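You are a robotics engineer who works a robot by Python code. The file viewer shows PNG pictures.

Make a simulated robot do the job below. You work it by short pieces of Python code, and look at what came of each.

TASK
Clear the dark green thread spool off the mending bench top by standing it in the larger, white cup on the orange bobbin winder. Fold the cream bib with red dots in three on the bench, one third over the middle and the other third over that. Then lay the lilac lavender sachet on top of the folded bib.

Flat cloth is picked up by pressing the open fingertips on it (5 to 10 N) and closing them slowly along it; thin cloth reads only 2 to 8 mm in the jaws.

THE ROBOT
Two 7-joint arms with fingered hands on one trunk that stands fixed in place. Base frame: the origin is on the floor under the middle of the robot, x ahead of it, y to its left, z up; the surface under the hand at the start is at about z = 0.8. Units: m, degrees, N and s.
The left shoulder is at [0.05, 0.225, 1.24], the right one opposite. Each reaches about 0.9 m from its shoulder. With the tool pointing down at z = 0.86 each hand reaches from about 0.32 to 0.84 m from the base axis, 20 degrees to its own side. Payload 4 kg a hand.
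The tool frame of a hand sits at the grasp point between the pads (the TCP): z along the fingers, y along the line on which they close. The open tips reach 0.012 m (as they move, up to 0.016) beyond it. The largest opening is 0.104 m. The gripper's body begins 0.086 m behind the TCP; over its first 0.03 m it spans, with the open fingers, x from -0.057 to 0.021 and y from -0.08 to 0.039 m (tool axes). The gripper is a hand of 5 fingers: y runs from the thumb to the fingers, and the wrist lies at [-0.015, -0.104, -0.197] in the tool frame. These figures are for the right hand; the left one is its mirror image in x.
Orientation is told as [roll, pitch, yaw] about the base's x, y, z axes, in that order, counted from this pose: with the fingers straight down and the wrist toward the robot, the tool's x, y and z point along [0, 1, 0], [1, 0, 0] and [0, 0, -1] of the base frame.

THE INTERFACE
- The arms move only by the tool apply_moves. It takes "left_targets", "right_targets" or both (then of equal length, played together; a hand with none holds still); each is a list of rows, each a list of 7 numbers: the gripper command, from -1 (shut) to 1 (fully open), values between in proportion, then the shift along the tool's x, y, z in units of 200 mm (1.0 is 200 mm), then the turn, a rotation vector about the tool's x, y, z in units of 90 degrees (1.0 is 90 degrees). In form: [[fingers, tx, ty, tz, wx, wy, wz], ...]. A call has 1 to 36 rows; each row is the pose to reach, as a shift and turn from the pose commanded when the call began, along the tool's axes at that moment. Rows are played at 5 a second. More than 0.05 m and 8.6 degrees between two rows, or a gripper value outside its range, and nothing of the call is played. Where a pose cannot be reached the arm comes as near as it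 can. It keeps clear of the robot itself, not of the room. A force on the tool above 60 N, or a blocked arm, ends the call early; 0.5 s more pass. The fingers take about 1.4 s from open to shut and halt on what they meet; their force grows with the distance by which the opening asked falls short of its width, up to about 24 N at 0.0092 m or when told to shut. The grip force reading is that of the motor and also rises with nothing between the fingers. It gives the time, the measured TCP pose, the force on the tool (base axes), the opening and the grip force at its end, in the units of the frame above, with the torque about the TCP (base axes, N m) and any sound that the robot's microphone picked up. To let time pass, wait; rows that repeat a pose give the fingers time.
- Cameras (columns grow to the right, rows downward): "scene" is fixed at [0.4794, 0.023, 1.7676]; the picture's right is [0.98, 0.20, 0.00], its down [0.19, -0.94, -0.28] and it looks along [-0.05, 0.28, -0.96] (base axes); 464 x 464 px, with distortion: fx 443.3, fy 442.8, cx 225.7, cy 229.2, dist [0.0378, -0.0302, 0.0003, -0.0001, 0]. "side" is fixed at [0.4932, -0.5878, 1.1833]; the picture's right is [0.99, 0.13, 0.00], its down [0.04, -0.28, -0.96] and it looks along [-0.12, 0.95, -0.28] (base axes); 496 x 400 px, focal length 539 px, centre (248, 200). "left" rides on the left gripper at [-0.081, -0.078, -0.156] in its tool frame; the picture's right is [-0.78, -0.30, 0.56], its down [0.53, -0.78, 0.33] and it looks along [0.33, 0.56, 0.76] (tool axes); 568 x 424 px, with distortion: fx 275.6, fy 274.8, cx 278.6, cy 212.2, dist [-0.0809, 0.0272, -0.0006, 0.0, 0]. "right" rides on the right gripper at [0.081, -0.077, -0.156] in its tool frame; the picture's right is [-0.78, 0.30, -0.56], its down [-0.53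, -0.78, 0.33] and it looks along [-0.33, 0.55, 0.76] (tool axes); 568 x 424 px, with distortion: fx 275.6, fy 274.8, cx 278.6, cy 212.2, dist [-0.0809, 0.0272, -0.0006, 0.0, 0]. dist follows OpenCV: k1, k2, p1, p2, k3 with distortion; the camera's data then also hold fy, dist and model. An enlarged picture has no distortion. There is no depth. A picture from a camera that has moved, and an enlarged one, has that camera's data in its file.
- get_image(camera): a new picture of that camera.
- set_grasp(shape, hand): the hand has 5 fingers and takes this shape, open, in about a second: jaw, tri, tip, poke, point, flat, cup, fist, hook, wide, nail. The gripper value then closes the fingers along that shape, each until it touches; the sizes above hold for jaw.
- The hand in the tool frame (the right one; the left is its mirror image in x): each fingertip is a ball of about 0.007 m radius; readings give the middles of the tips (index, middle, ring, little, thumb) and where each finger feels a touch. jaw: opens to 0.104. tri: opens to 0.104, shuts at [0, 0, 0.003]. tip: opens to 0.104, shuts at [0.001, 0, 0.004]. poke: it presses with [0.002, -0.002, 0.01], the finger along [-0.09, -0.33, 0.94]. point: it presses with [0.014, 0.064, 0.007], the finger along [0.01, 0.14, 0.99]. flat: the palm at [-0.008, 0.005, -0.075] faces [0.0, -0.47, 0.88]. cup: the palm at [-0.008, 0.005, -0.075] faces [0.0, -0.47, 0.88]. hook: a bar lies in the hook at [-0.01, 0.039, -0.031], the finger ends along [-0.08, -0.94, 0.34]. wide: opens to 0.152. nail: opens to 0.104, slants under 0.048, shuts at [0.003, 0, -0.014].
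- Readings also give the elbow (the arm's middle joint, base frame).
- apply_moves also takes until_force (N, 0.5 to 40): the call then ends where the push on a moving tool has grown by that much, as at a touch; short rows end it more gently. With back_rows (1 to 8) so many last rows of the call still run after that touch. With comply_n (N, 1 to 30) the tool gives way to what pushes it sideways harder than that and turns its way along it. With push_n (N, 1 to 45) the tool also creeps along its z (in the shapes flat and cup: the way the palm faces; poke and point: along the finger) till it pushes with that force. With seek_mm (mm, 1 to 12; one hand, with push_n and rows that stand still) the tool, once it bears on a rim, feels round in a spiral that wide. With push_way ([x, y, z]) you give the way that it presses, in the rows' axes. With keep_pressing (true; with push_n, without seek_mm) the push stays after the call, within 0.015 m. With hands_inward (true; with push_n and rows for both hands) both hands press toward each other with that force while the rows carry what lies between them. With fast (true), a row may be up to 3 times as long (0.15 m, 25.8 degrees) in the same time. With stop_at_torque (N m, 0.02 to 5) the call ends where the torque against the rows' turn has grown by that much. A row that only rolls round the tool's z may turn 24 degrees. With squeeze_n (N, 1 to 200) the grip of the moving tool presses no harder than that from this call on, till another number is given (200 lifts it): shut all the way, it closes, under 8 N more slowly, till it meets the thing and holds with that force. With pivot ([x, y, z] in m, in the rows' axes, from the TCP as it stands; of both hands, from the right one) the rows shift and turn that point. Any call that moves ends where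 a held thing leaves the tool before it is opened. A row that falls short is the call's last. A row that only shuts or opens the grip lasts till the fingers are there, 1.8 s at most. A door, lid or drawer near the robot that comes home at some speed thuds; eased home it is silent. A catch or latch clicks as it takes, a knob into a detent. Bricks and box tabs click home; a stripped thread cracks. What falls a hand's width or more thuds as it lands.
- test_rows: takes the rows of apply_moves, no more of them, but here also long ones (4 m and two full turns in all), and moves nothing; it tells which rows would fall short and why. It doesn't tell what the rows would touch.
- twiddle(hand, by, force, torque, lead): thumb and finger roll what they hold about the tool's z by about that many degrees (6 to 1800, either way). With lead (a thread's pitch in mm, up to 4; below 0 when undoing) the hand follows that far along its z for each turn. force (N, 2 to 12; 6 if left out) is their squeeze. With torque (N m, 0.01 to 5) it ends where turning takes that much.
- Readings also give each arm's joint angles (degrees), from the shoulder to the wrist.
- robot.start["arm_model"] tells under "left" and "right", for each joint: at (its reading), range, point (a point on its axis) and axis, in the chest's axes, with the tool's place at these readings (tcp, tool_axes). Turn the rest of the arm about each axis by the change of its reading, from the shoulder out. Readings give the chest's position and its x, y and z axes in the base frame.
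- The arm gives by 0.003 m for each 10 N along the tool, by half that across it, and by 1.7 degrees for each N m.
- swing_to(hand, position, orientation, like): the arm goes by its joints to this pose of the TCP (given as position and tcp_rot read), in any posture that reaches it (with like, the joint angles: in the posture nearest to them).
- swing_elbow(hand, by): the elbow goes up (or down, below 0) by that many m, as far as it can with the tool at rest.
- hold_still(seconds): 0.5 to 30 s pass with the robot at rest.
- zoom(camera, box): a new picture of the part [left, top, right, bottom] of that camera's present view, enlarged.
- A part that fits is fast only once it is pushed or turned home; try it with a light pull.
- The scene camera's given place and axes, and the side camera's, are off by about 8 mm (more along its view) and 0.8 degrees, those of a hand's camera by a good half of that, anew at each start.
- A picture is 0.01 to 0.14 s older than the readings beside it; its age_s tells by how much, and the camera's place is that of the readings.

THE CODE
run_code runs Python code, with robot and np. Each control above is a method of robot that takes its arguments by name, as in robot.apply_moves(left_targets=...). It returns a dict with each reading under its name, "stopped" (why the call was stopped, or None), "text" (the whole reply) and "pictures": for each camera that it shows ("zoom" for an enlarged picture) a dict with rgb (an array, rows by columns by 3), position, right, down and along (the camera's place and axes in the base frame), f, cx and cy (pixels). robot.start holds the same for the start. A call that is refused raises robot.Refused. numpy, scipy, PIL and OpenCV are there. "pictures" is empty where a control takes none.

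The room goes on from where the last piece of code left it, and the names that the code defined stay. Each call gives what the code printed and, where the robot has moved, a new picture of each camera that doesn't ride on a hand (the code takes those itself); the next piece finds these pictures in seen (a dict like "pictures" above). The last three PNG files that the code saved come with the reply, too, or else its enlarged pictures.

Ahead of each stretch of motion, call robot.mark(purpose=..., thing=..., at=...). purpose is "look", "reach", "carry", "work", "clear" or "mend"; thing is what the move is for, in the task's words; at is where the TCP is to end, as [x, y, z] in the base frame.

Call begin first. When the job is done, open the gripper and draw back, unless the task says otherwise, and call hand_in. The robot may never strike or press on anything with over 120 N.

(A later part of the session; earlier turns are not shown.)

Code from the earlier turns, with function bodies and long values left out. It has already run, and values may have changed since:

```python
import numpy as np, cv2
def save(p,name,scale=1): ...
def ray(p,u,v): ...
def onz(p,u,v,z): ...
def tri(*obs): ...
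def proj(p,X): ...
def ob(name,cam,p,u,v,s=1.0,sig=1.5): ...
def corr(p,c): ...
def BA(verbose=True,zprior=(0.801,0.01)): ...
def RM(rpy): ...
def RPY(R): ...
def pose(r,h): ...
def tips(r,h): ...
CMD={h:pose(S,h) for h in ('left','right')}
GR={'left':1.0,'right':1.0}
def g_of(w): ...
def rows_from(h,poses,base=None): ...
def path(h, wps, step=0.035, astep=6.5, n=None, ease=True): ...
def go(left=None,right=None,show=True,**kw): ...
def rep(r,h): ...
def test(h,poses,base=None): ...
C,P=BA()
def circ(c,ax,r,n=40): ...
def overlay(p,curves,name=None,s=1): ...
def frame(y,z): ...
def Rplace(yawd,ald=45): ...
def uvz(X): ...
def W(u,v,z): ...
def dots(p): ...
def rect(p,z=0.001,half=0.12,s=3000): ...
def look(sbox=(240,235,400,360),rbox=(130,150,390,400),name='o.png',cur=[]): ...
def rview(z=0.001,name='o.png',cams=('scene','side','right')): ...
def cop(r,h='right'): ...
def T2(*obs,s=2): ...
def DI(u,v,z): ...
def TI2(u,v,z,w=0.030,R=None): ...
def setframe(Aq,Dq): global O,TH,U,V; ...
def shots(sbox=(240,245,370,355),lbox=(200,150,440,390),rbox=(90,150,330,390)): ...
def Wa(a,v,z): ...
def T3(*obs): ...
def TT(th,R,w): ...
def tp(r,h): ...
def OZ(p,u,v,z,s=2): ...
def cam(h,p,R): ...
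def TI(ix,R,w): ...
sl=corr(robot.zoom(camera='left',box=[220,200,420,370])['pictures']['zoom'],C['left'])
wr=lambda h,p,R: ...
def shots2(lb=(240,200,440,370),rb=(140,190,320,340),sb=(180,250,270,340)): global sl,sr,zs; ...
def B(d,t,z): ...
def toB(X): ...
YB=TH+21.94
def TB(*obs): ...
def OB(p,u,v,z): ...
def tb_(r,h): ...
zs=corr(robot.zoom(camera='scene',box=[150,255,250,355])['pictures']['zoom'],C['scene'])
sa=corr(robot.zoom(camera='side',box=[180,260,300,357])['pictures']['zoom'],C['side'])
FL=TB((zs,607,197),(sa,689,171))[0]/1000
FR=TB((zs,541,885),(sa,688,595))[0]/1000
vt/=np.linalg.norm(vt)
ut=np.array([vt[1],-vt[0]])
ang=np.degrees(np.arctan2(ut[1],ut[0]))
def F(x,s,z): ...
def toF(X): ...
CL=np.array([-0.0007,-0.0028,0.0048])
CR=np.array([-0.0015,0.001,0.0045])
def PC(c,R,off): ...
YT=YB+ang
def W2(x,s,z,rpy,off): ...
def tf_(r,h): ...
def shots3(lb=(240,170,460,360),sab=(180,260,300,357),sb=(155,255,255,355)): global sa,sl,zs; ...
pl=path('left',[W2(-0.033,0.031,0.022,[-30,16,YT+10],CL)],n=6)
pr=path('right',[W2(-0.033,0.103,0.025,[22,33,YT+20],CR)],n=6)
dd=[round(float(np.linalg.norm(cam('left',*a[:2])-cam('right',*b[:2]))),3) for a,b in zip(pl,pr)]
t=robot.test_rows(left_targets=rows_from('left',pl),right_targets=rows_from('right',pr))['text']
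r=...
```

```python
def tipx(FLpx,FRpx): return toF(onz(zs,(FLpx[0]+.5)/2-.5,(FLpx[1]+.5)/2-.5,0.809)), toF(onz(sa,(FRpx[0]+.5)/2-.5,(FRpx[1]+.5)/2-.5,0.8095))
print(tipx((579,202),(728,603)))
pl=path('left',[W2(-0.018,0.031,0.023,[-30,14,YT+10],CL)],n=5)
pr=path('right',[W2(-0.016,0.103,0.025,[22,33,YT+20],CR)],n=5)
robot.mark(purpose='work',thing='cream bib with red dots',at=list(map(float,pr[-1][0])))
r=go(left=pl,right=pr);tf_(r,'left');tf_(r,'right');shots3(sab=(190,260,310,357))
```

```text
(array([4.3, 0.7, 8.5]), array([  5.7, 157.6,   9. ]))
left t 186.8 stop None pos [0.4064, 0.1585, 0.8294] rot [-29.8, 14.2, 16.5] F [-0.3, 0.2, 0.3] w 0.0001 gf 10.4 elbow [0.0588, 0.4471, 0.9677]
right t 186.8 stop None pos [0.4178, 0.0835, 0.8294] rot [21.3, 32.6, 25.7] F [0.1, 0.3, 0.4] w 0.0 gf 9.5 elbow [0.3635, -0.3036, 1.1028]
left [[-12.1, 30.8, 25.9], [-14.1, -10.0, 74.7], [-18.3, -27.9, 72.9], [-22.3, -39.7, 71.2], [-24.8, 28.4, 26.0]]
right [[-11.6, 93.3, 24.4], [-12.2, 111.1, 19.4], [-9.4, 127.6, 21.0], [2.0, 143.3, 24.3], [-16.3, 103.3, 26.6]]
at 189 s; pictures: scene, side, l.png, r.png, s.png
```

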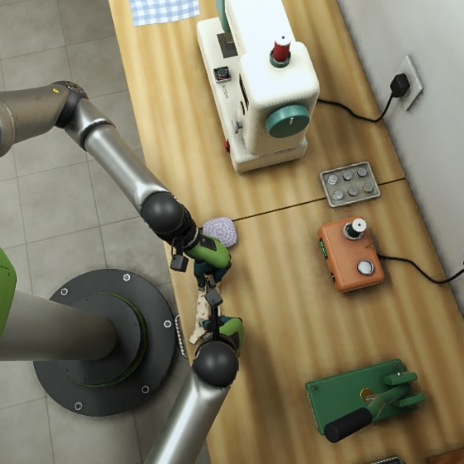

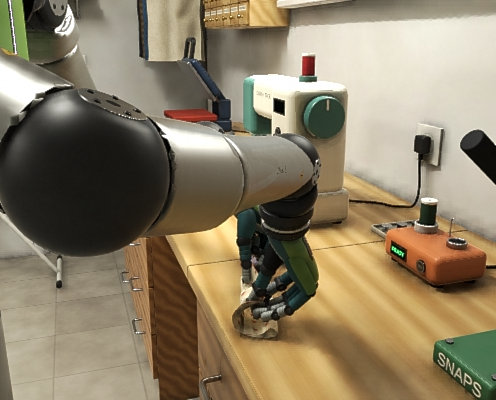

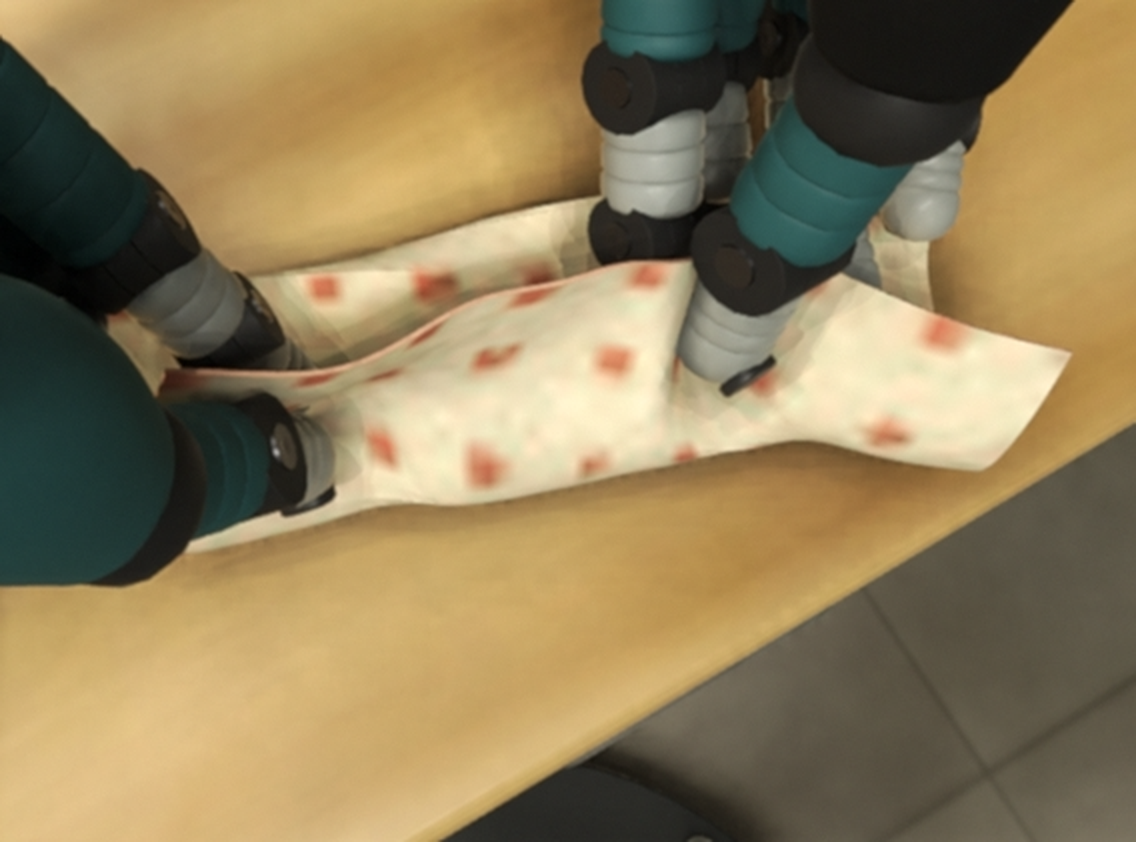

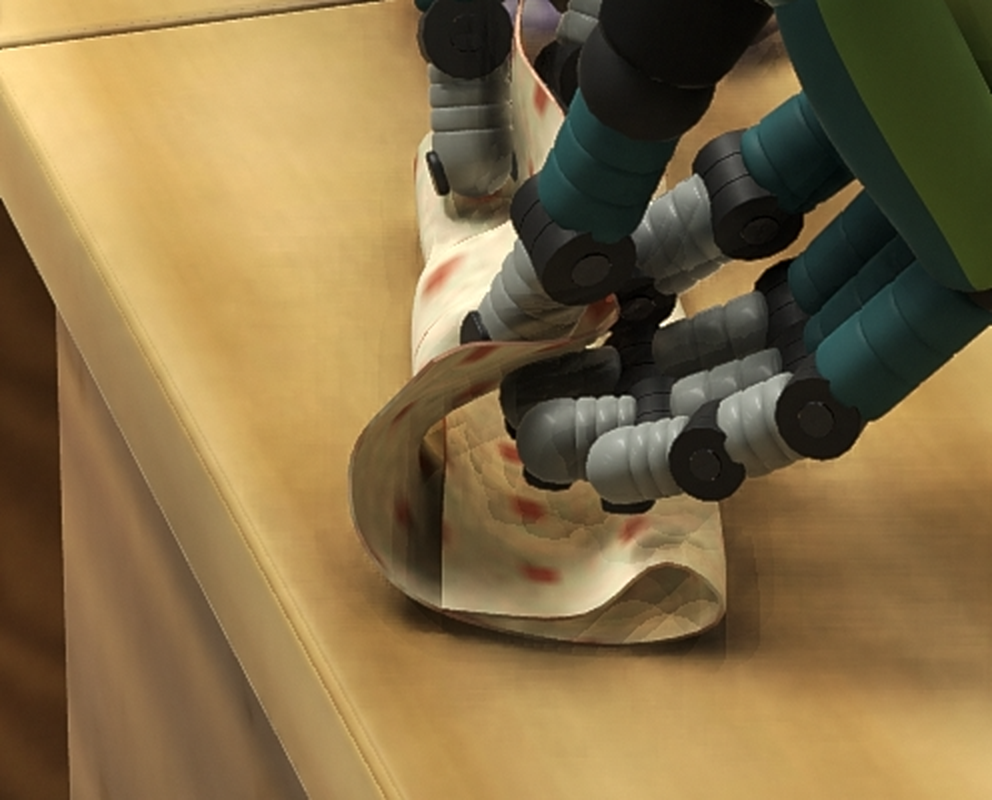

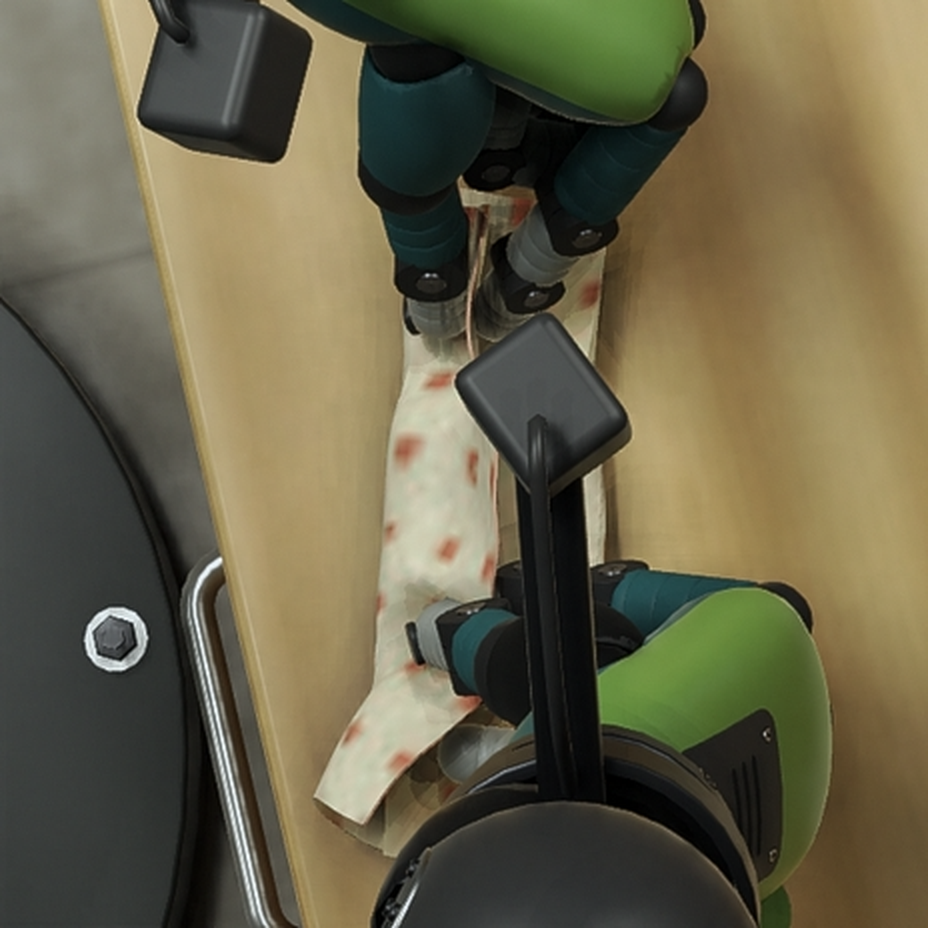

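```python
def nomth(h): return CMD[h][0]+CMD[h][1]@np.array([0,-0.007,0.003])
print(toF(nomth('left')),toF(nomth('right')))
N=10
ws=[0.005,0.011,0.018,0.025,0.032,0.038,0.042,0.044,0.044,0.044]
fr=np.array([0.08,0.2,0.34,0.48,0.62,0.75,0.86,0.94,0.99,1.0])
dz=np.array([0,0.001,0.002,0.002,0.001,0,-0.002,-0.004,-0.006,-0.007])
tl0=toF(nomth('left'))/1000;tr0=toF(nomth('right'))/1000
pl=[];pr=[]
for i in range(N):
    Rl=RM([-30-2*fr[i],14-28*fr[i],YT+10-4*fr[i]]);Rr=RM([22+2*fr[i],33-47*fr[i],YT+20-6*fr[i]])
    pl.append((TT(F(tl0[0]+0.000*fr[i],tl0[1],tl0[2]+dz[i]*0.8),Rl,ws[i]),Rl,g_of(ws[i])))
    pr.append((TT(F(tr0[0]+0.003*fr[i],tr0[1]+0.003*fr[i],tr0[2]+dz[i]*1.2),Rr,ws[i]),Rr,g_of(ws[i])))
for i,(p,R,g_) in enumerate(pr):
    w_=ws[i];print(i,[round(float((p+R@np.array(o))[2]-0.8005),4) for o in ([0.006,w_/2+.007,.004],[-.011,w_/2+.007,.004],[-.027,w_/2+.007,0],[-.042,w_/2+.008,-.014])],round(float((pl[i][0]+pl[i][1]@np.array([0,w_/2+.007,.004]))[2]-0.8005),4))
dd=[round(float(np.linalg.norm(cam('left',*a[:2])-cam('right',*b[:2]))),3) for a,b in zip(pl,pr)];print(dd)
t=robot.test_rows(left_targets=rows_from('left',pl),right_targets=rows_from('right',pr))['text'];print(t)
```

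```text
[-22.   30.2  25.2] [-21.6 104.2  31. ]
0 [0.0229, 0.0173, 0.0153, 0.0211] 0.0205
1 [0.0234, 0.0175, 0.0153, 0.0215] 0.0215
2 [0.0254, 0.0191, 0.0167, 0.0233] 0.0234
3 [0.0277, 0.0212, 0.0187, 0.0254] 0.0256
4 [0.0305, 0.0239, 0.0212, 0.0281] 0.0278
5 [0.0345, 0.0277, 0.025, 0.0319] 0.0307
6 [0.0373, 0.0305, 0.0278, 0.0346] 0.0326
7 [0.0389, 0.0322, 0.0294, 0.0362] 0.0335
8 [0.0389, 0.0321, 0.0294, 0.0361] 0.0333
9 [0.0381, 0.0314, 0.0286, 0.0354] 0.0328
[0.077, 0.078, 0.08, 0.083, 0.086, 0.089, 0.092, 0.094, 0.096, 0.096]
every row is in reach
left fingertips at the last pose, as now bent (base frame): [[0.431, 0.159, 0.83], [0.405, 0.196, 0.874], [0.4, 0.214, 0.872], [0.398, 0.226, 0.869], [0.419, 0.159, 0.824]]
right fingertips at the last pose, as now bent (base frame): [[0.442, 0.096, 0.833], [0.447, 0.081, 0.824], [0.45, 0.064, 0.823], [0.457, 0.046, 0.828], [0.438, 0.086, 0.829]]
at 192 s; pictures: scene, side
```

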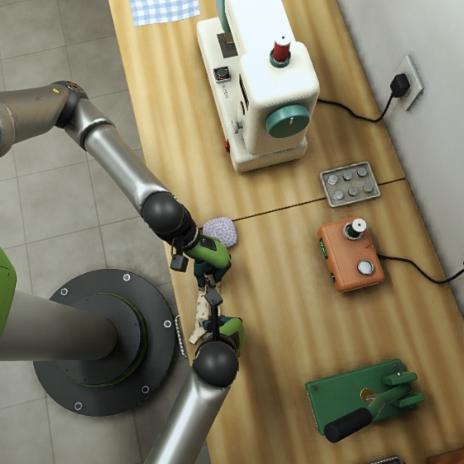

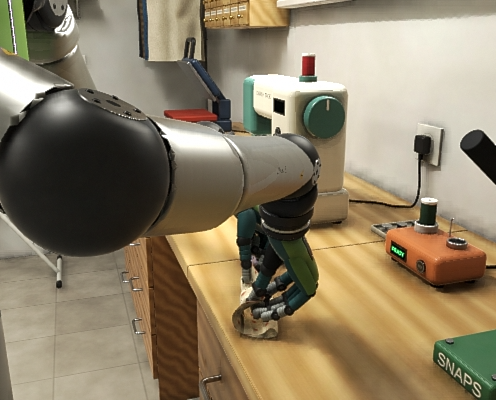

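```python
dzr=[0.003,0.004,0.005,0.004,0.002,-0.001,-0.004,-0.007,-0.009,-0.0105]
pr=[]
for i in range(N):
    Rr=RM([22+2*fr[i],33-47*fr[i],YT+20-6*fr[i]])
    pr.append((TT(F(tr0[0]+0.002+0.004*fr[i],tr0[1]+0.003*fr[i],tr0[2]+dzr[i]),Rr,ws[i]),Rr,g_of(ws[i])))
robot.mark(purpose='work',thing='cream bib with red dots',at=list(map(float,pr[-1][0])))
r=go(left=pl,right=pr);tf_(r,'left');tf_(r,'right');shots3(sab=(190,260,310,357))
```

```text
left t 194.4 stop None pos [0.4257, 0.1621, 0.8306] rot [-31.8, -14.0, 12.3] F [0.3, -0.2, 0.7] w 0.0438 gf 0.1 elbow [-0.0101, 0.4323, 0.9599]
right t 194.4 stop None pos [0.4422, 0.0861, 0.8312] rot [23.9, -14.5, 20.1] F [-0.1, -0.6, -0.1] w 0.0431 gf 0.1 elbow [0.2801, -0.3724, 1.023]
left [[32.6, 24.1, 33.6], [-11.8, -6.1, 63.2], [-16.1, -24.5, 61.6], [-19.2, -36.4, 60.9], [-24.2, 30.0, 20.4]]
right [[38.0, 89.4, 36.5], [43.2, 103.4, 29.5], [48.6, 119.8, 27.3], [54.5, 137.2, 31.9], [-15.7, 108.5, 20.2]]
at 194 s; pictures: scene, side, l.png, r.png, s.png
```

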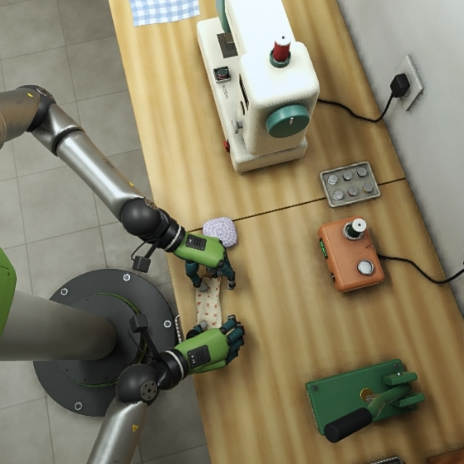

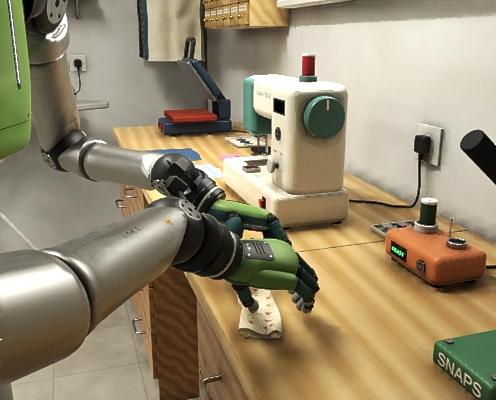

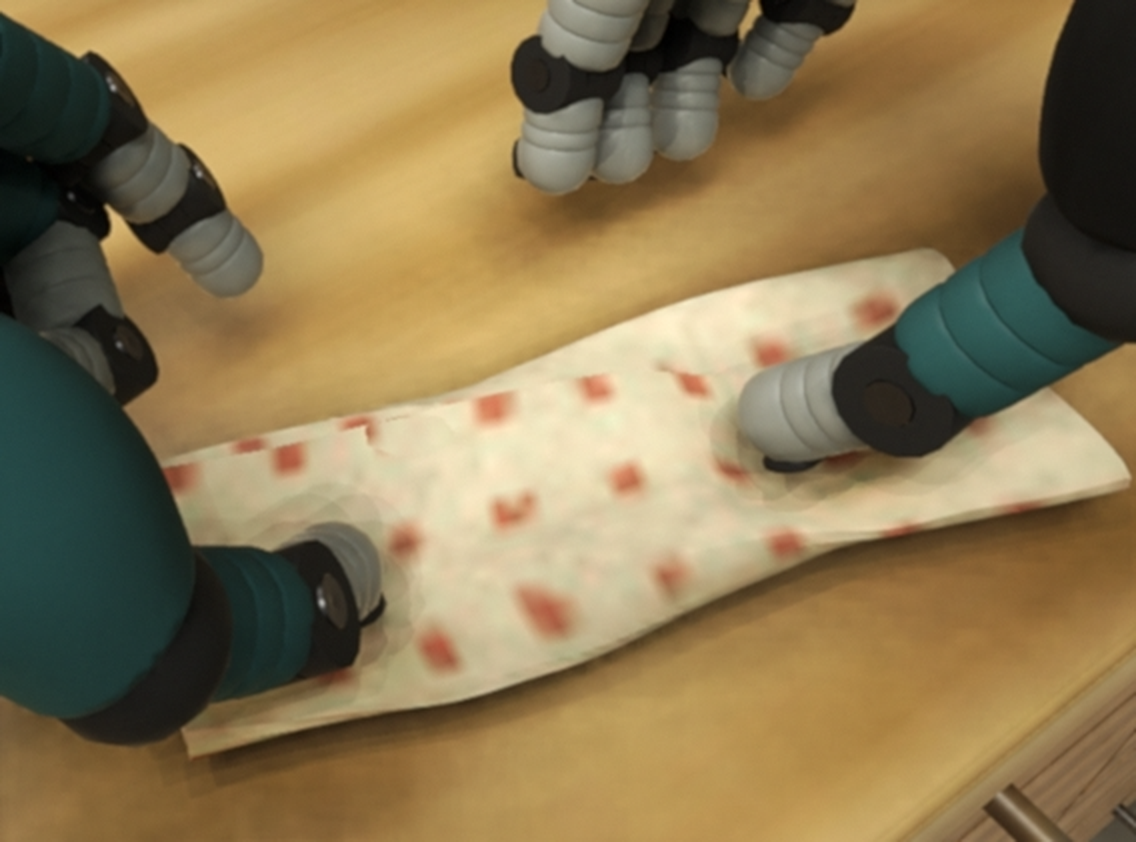

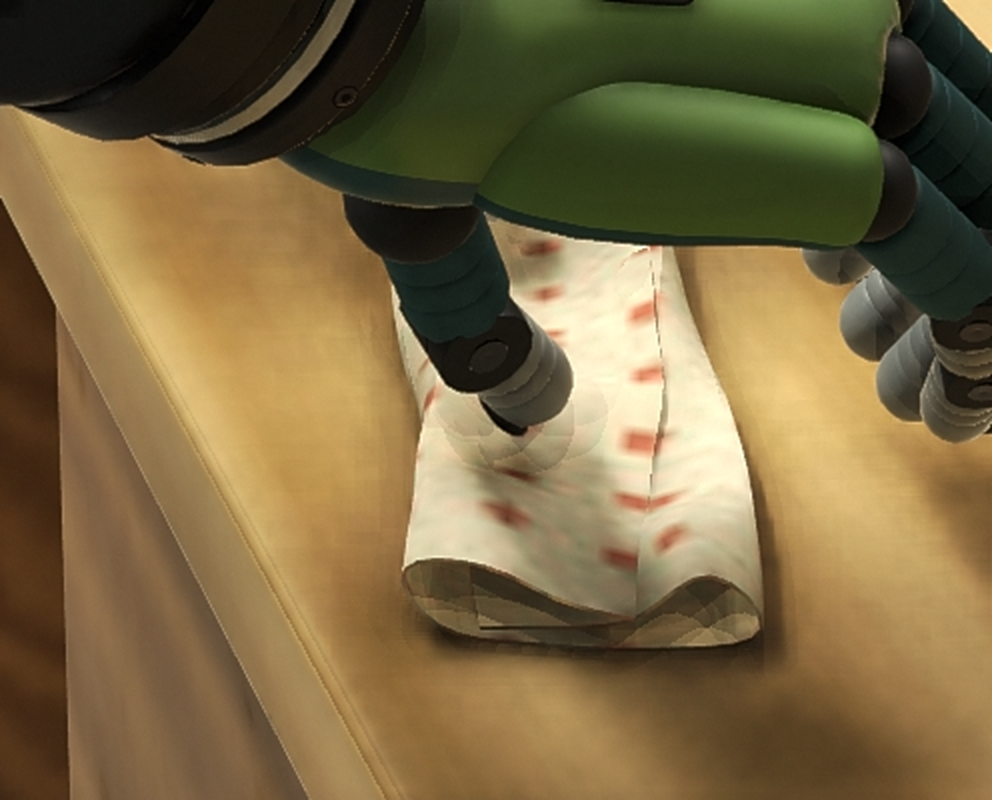

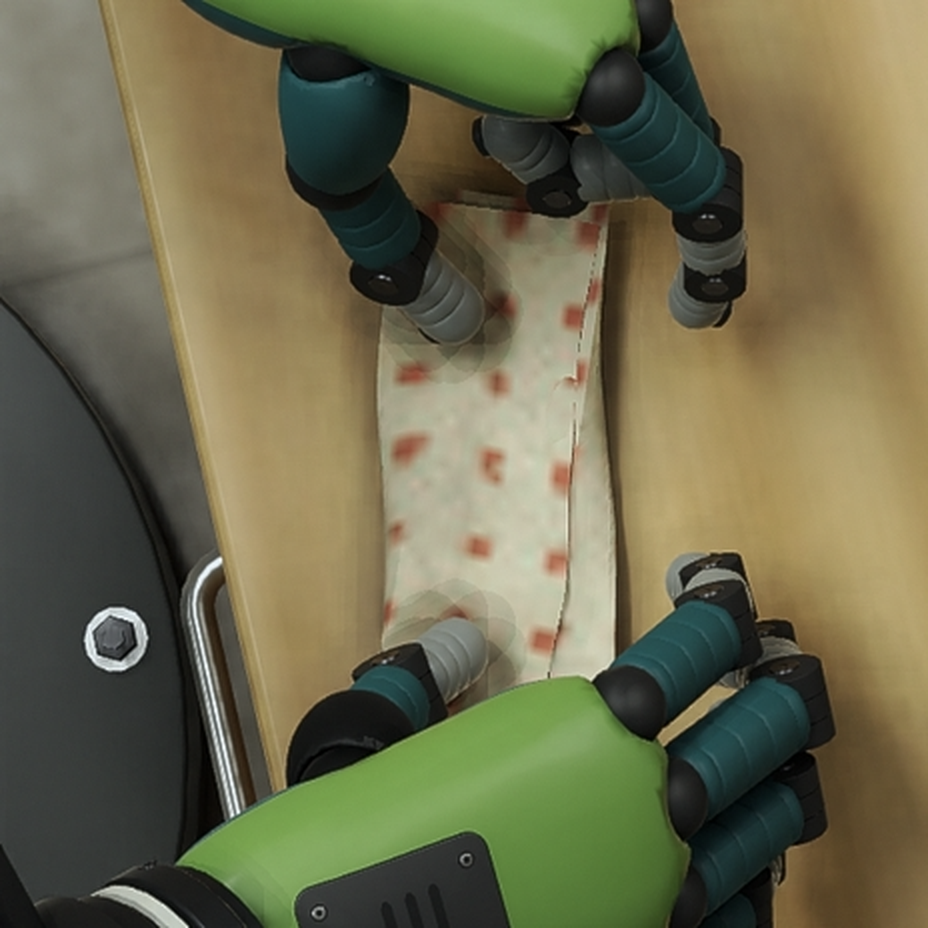

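```python
def OF(p,u,v,z): return toF(onz(p,(u+.5)/2-.5,(v+.5)/2-.5,0.8005+z))
def TF(*obs):
    X,e=tri(*[(p,(u+.5)/2-.5,(v+.5)/2-.5) for p,u,v in obs]);return toF(X),e
for nm,(u,v,z) in dict(tip=(762,618,0.005),looptop=(712,577,0.011),crease=(402,575,0.010),nlooptop=(440,559,0.013),D=(637,617,0.004),flap1=(480,628,0.002),t2=(742,450,0.006),t3=(690,315,0.006),e2=(652,500,0.006),e3=(663,410,0.008),c2=(420,430,0.007)).items(): print(nm,OF(sa,u,v,z))
print('r8',TF((sa,620,556),(sl,975,425)),'r7',TF((sa,630,501),(sl,875,310)),'r6',TF((sa,637,441),(sl,692,383),(zs,543,641)),'r5',TF((sa,647,374),(sl,595,387),(zs,554,562)))
for nm,(u,v,z) in dict(FL=(608,205,0.008),A=(600,212,0.009),f1L=(461,191,0.004),cL=(380,345,0.007),cM=(385,500,0.007),cR=(383,640,0.007),tM=(612,500,0.006),tR=(616,640,0.006)).items(): print(nm,OF(zs,u,v,z))
sr=corr(robot.zoom(camera='right',box=[120,150,400,390])['pictures']['zoom'],C['right']);save(sr,'r.png',2)
zq=corr(robot.zoom(camera='side',box=[230,305,290,353])['pictures']['zoom'],C['side']);save(zq,'s.png',2)
```

```text
tip [ 24.3 154.8   5. ]
looptop [ 16.4 152.8  11. ]
crease [-32.9 152.   10. ]
nlooptop [-26.8 152.1  13. ]
D [  4.5 153.4   4. ]
flap1 [-20.3 154.2   2. ]
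t2 [ 22.8 102.8   6. ]
t3 [15. 54.  6.]
e2 [  7.3 120.1   6. ]
e3 [ 9.5 93.   8. ]
c2 [-31.9  99.5   7. ]
r8 (array([ -4.9, 142.6,   4.9]), [0.0075, 0.0075]) r7 (array([  5. , 134.3,  14.9]), [0.0018, 0.0018]) r6 (array([  5.7, 101.8,   6.9]), [0.0007, 0.0008, 0.0005]) r5 (array([ 7.1, 84.1, 10.3]), [0.0003, 0.0009, 0.0007])
FL [11.1  0.8  8. ]
A [9.4 2.7 9. ]
f1L [-24.   -0.1   4. ]
cL [-38.8  38.3   7. ]
cM [-33.7  73.8   7. ]
cR [-30.7 105.4   7. ]
tM [18.5 68.9  6. ]
tR [ 22.4 100.5   6. ]
at 194 s; pictures: r.png, s.png
```

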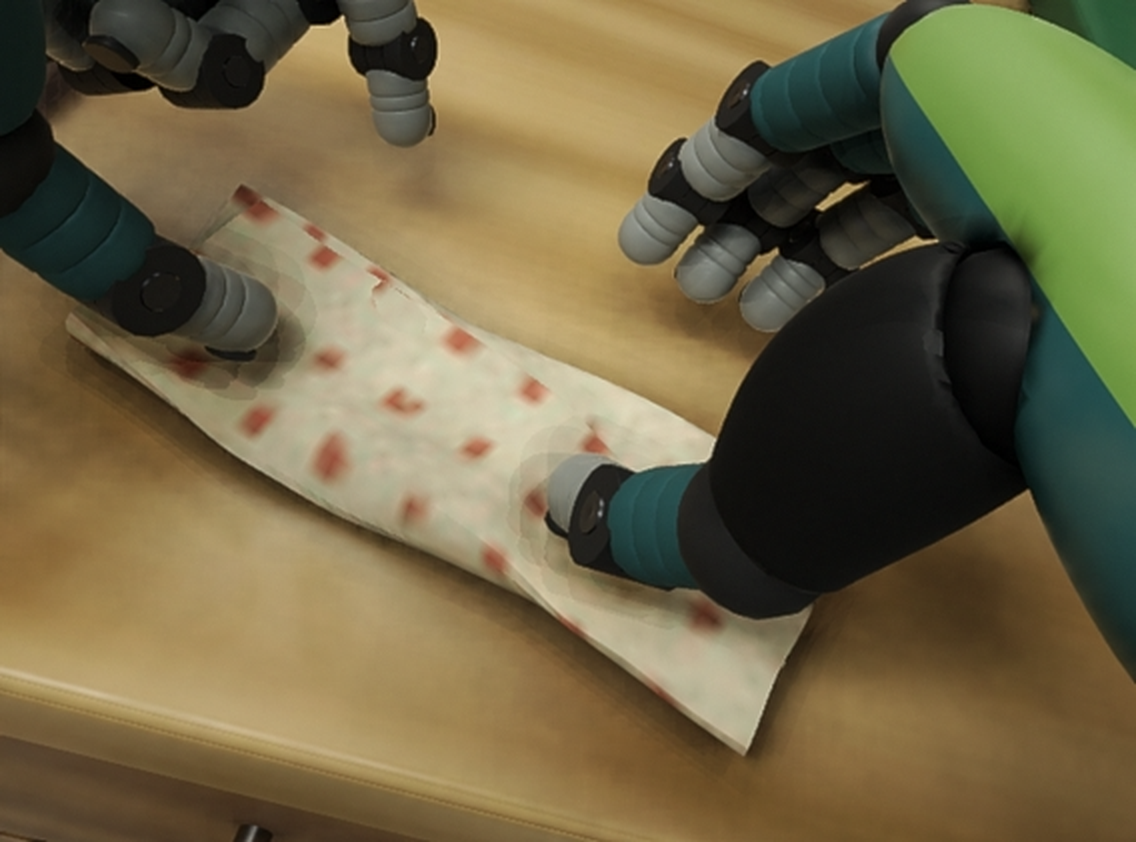

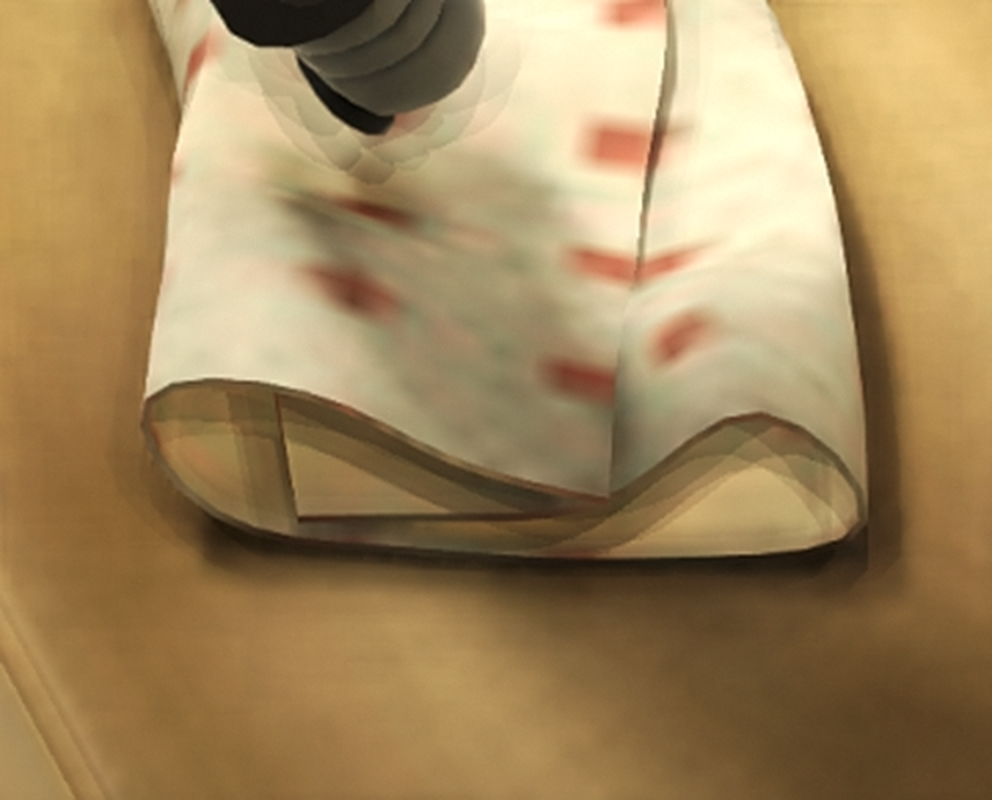

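```python
CMD['right']=pose(r,'right');CMD['left']=pose(r,'left')
RG=RM([-8,0,27]);SC=np.array([0.410,0.284,0.8005])
pl=path('left',[(CMD['left'][0]+[0,0.003,0.028],CMD['left'][1],GR['left']),(np.array([0.42,0.22,0.885]),RM([-22,-7,18]),g_of(0.07)),(SC+[0,-0.003,0.075],RG,g_of(0.095))],n=11)
w1=0.031
RP=RM([3,2.5,YT+3])
def TFi(fi,R,w): return fi-R@np.array([-0.0025,w/2+0.007,0.004])
pA=TFi(F(0.0205,0.137,0.024),RP,w1)
pr=path('right',[(CMD['right'][0]+[0,-0.004,0.008],RM([23,-13,YT+13]),GR['right']),(pA,RP,g_of(w1))],n=9)
pr=[(CMD['right'][0],CMD['right'][1],GR['right'])]*2+pr
dd=[round(float(np.linalg.norm(cam('left',*a[:2])-cam('right',*b[:2]))),3) for a,b in zip(pl,pr)];print(dd)
print([toF(p+R@np.array([0,-(0.052*(g_+1)/2+0.007),0.003])).tolist() for p,R,g_ in pr])
t=robot.test_rows(left_targets=rows_from('left',pl),right_targets=rows_from('right',pr))['text'];print(t)
if t.startswith('every row') and min(dd)>0.07:
    robot.mark(purpose='work',thing='cream bib with red dots',at=list(map(float,pA-[0,0,0.013])))
    r=go(left=pl,right=pr);tf_(r,'right');shots3(lb=(130,130,470,390),sab=(220,285,300,350))
```

```text
[0.098, 0.103, 0.105, 0.11, 0.114, 0.113, 0.111, 0.107, 0.103, 0.1, 0.097]
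[[-14.7, 107.8, 20.8], [-14.7, 107.8, 20.8], [-15.4, 111.5, 29.5], [-16.3, 115.5, 30.4], [-17.5, 120.1, 31.5], [-18.8, 124.8, 32.3], [-20.2, 129.0, 32.5], [-21.5, 132.5, 32.0], [-22.7, 134.8, 30.6], [-23.8, 136.2, 28.8], [-24.5, 136.9, 27.1]]
every row is in reach
left fingertips at the last pose, as now bent (base frame): [[0.437, 0.294, 0.872], [0.4, 0.293, 0.921], [0.389, 0.307, 0.928], [0.383, 0.317, 0.933], [0.384, 0.267, 0.873]]
right fingertips at the last pose, as now bent (base frame): [[0.459, 0.062, 0.825], [0.462, 0.045, 0.824], [0.465, 0.028, 0.827], [0.47, 0.013, 0.838], [0.402, 0.047, 0.828]]
left t 197.3 stop None pos [0.4099, 0.2834, 0.8753] rot [-7.9, 0.1, 27.2] F [-0.1, -0.4, 0.0] w 0.0947 gf 0.0 elbow [0.0498, 0.4785, 0.9985]
right t 197.3 stop None pos [0.431, 0.0523, 0.8308] rot [2.8, 2.4, 8.5] F [-0.3, 0.5, -0.2] w 0.0305 gf 0.0 elbow [0.331, -0.3164, 1.0527]
right [[20.6, 128.0, 25.6], [21.6, 144.7, 25.0], [21.6, 161.1, 27.6], [25.5, 177.3, 38.7], [-25.5, 135.7, 28.8]]
at 197 s; pictures: scene, side, l.png, r.png, s.png
```

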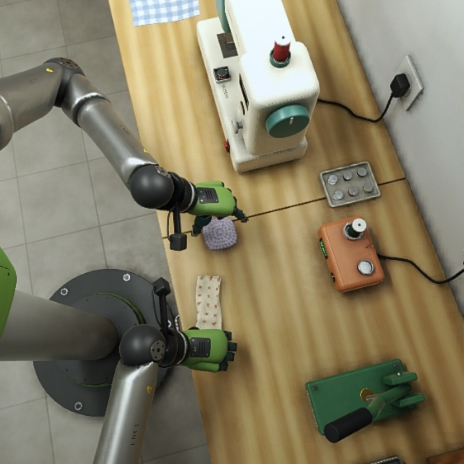

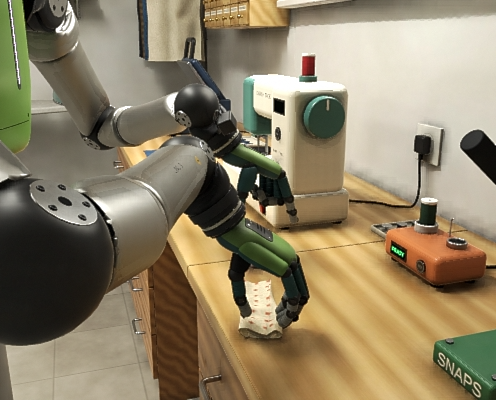

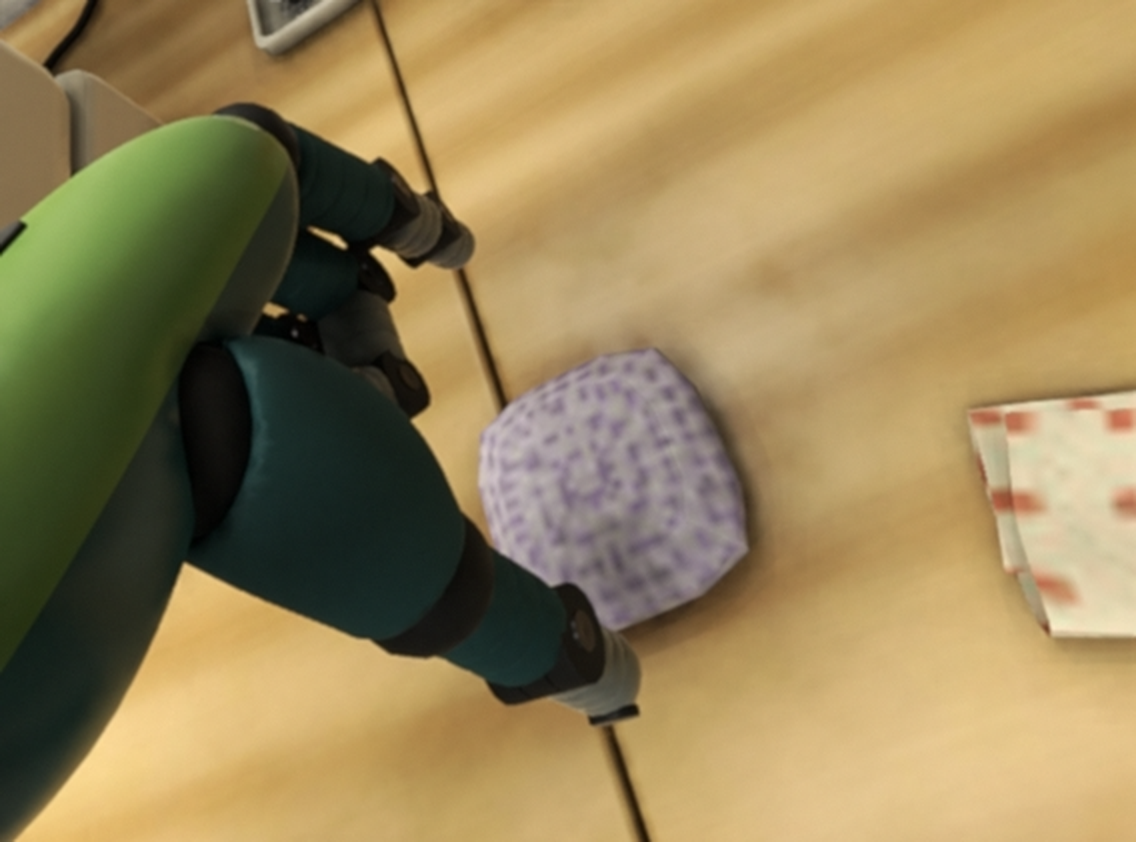

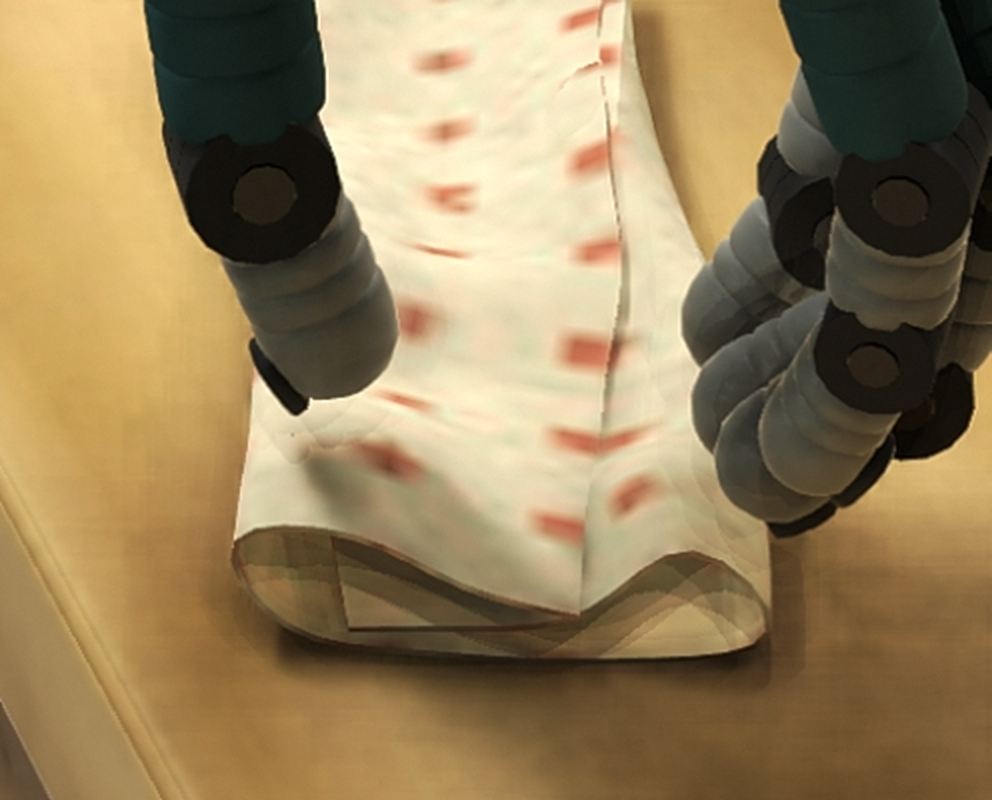

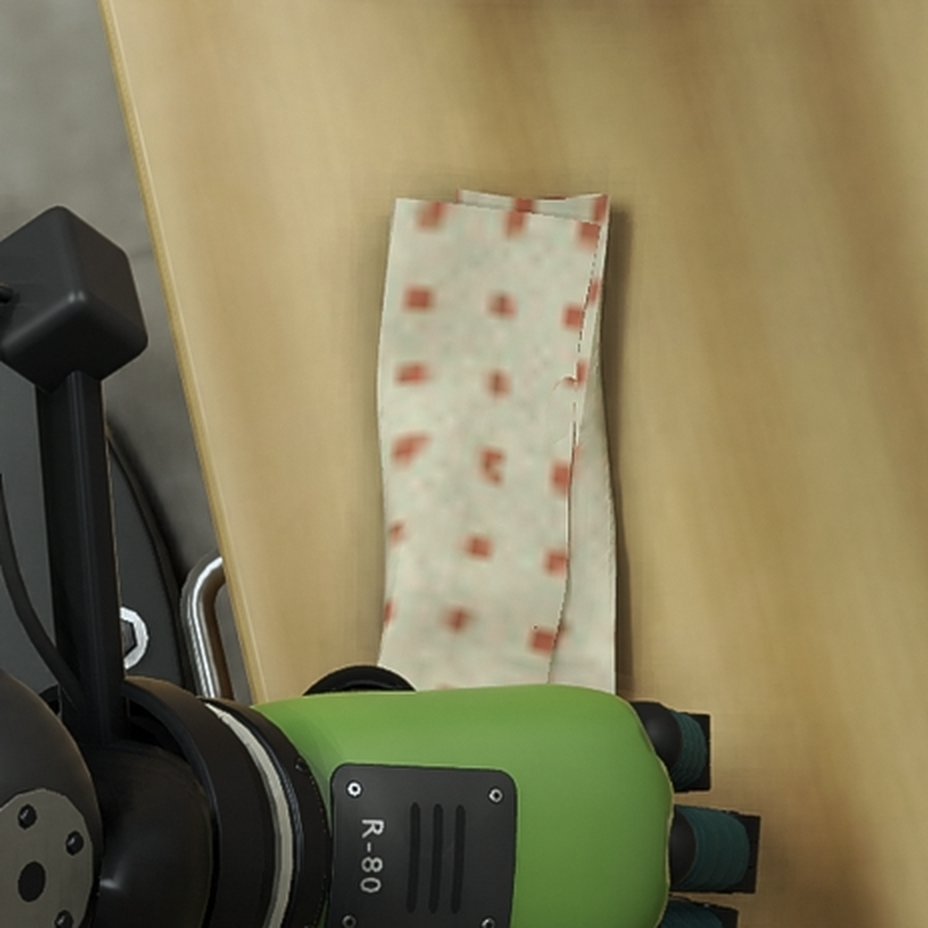

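```python
pA2=pA+(F(-0.001,0,0)-F(0,0,0))
pr=[(pA2-[0,0,dz_],RP,g_of(w1)) for dz_ in (0.005,0.009,0.012,0.014,0.016,0.018)]
r=go(right=pr,until_force=3);tf_(r,'right')
zq=corr(robot.zoom(camera='side',box=[230,300,290,348])['pictures']['zoom'],C['side']);save(zq,'s.png',2)
```

```text
right t 199.2 stop stopped in row 6 (right hand): the force on the tool changed by as much as was asked; the commanded pose now lies on the row's line, as far along as the tool got pos [0.4306, 0.051, 0.815] rot [2.8, 2.4, 8.5] F [-0.5, -0.1, 1.8] w 0.0314 gf 0.1 elbow [0.3265, -0.3177, 1.0444]
right [[20.1, 129.2, 9.8], [20.9, 144.1, 9.4], [21.0, 162.4, 11.8], [24.9, 178.5, 22.9], [-26.0, 136.9, 13.0]]
at 199 s; pictures: scene, side, s.png
```

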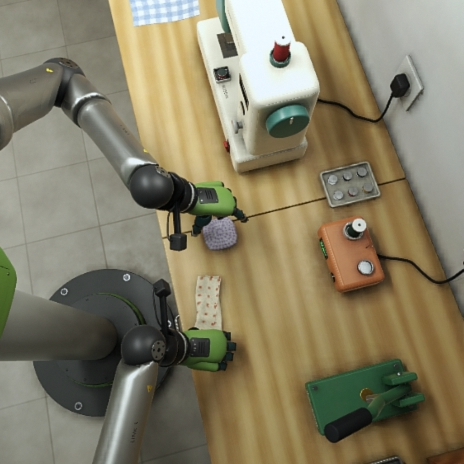

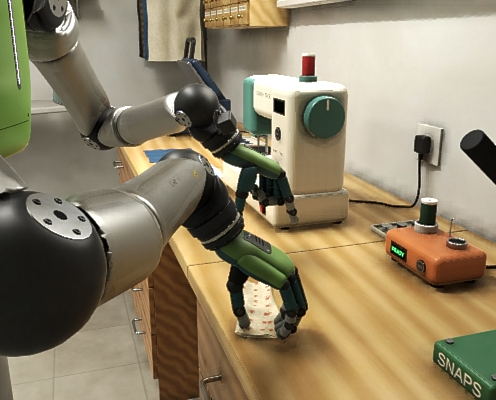

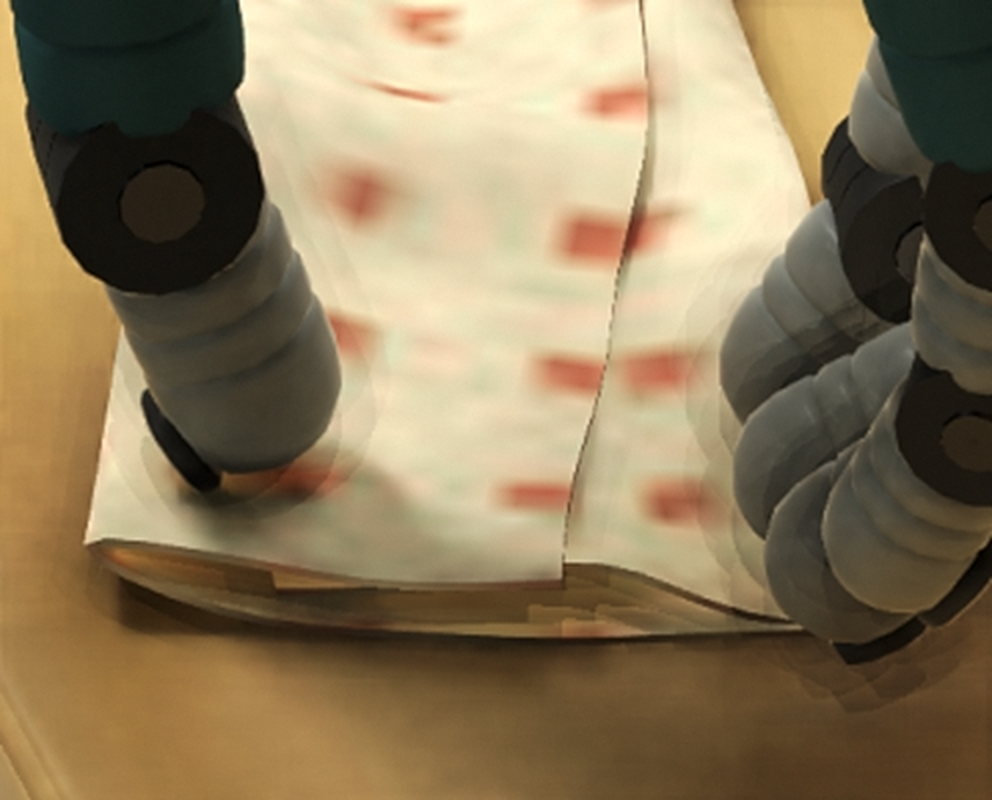

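```python
p0,R0_=CMD['right']
yv=R0_[:,1]
pr=[(p0+yv*(w1-w_)/2+[0,0,0.0],R0_,g_of(w_)) for w_ in (0.028,0.025,0.022,0.019,0.016,0.0145,0.0145)]
r=go(right=pr);tf_(r,'right')
zq=corr(robot.zoom(camera='side',box=[230,300,290,348])['pictures']['zoom'],C['side']);save(zq,'s.png',2)
```

```text
right t 201.5 stop stopped in row 7 (right hand): the held thing left the tool; the commanded pose is now the measured one pos [0.4386, 0.0527, 0.8137] rot [2.9, 2.6, 8.6] F [-0.2, 0.3, 0.9] w 0.0142 gf 0.0 elbow [0.3295, -0.317, 1.0409]
right [[18.8, 128.5, 9.2], [19.3, 145.9, 8.0], [21.5, 160.6, 11.6], [24.8, 177.9, 22.5], [-10.2, 135.5, 11.1]]
at 202 s; pictures: scene, side, s.png
```

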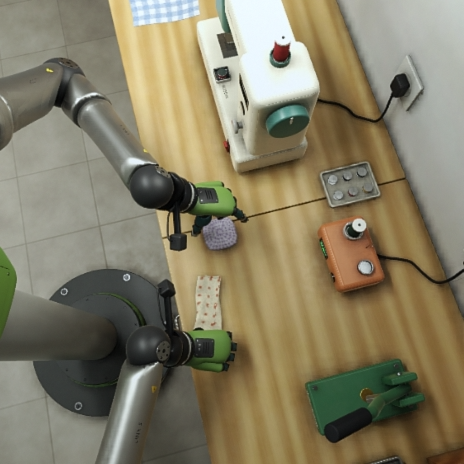

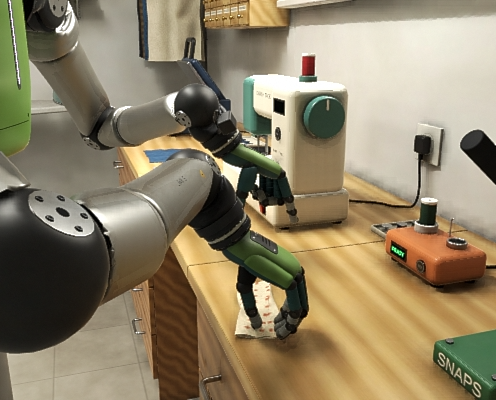

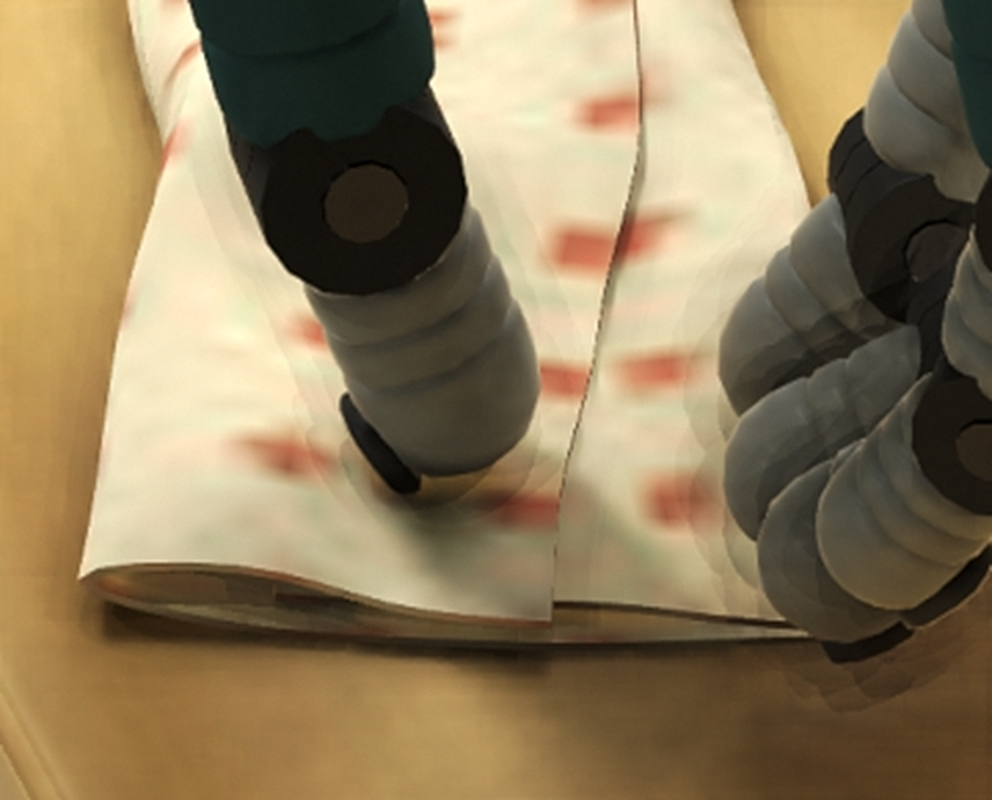

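```python
p0,R0_=pose(r,'right');CMD['right']=(p0,R0_);w0=0.0143
fi=p0+R0_@np.array([-0.0025,w0/2+0.007,0.004]);ff=toF(fi)/1000;print(ff)
def THP(xt,zt,fi_=None):
    f_=fi if fi_ is None else fi_;q=toF(f_)/1000
    dx=q[0]-xt;dz_=zt-q[2]-0.001;w_=np.hypot(dx,dz_)/np.cos(np.radians(3))-0.014
    R=RM([3,np.degrees(np.arctan2(dz_,dx)),YT+3]);return (TFi(f_,R,w_),R,g_of(w_))
pts=[(-0.0115,0.0145),(-0.016,0.0185),(-0.023,0.021),(-0.031,0.0225),(-0.039,0.022),(-0.045,0.019),(-0.048,0.014),(-0.048,0.011)]
pr=[THP(*q) for q in pts];print([np.round(RPY(x[1]),1).tolist() for x in pr])
robot.mark(purpose='mend',thing='cream bib with red dots',at=list(map(float,pr[-1][0])))
r=go(right=pr);tf_(r,'right')
zq=corr(robot.zoom(camera='side',box=[222,296,290,351])['pictures']['zoom'],C['side']);save(zq,'s.png',2)
sr=corr(robot.zoom(camera='right',box=[120,150,400,390])['pictures']['zoom'],C['right']);save(sr,'r.png',2)
```

```text
[0.0191 0.1369 0.0084]
[[3.0, 9.5, 9.1], [3.0, 14.5, 9.1], [3.0, 15.4, 9.1], [3.0, 14.7, 9.1], [3.0, 12.2, 9.1], [3.0, 8.5, 9.1], [3.0, 3.9, 9.1], [3.0, 1.4, 9.1]]
right t 203.7 stop None pos [0.42, 0.0497, 0.8147] rot [3.2, 1.5, 9.1] F [-0.2, 0.3, -0.1] w 0.0513 gf 0.1 elbow [0.3226, -0.3234, 1.0434]
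right [[19.4, 128.2, 9.6], [20.9, 144.7, 8.6], [22.1, 161.8, 10.8], [24.9, 177.5, 22.7], [-47.5, 138.6, 12.8]]
at 204 s; pictures: scene, side, s.png, r.png
```

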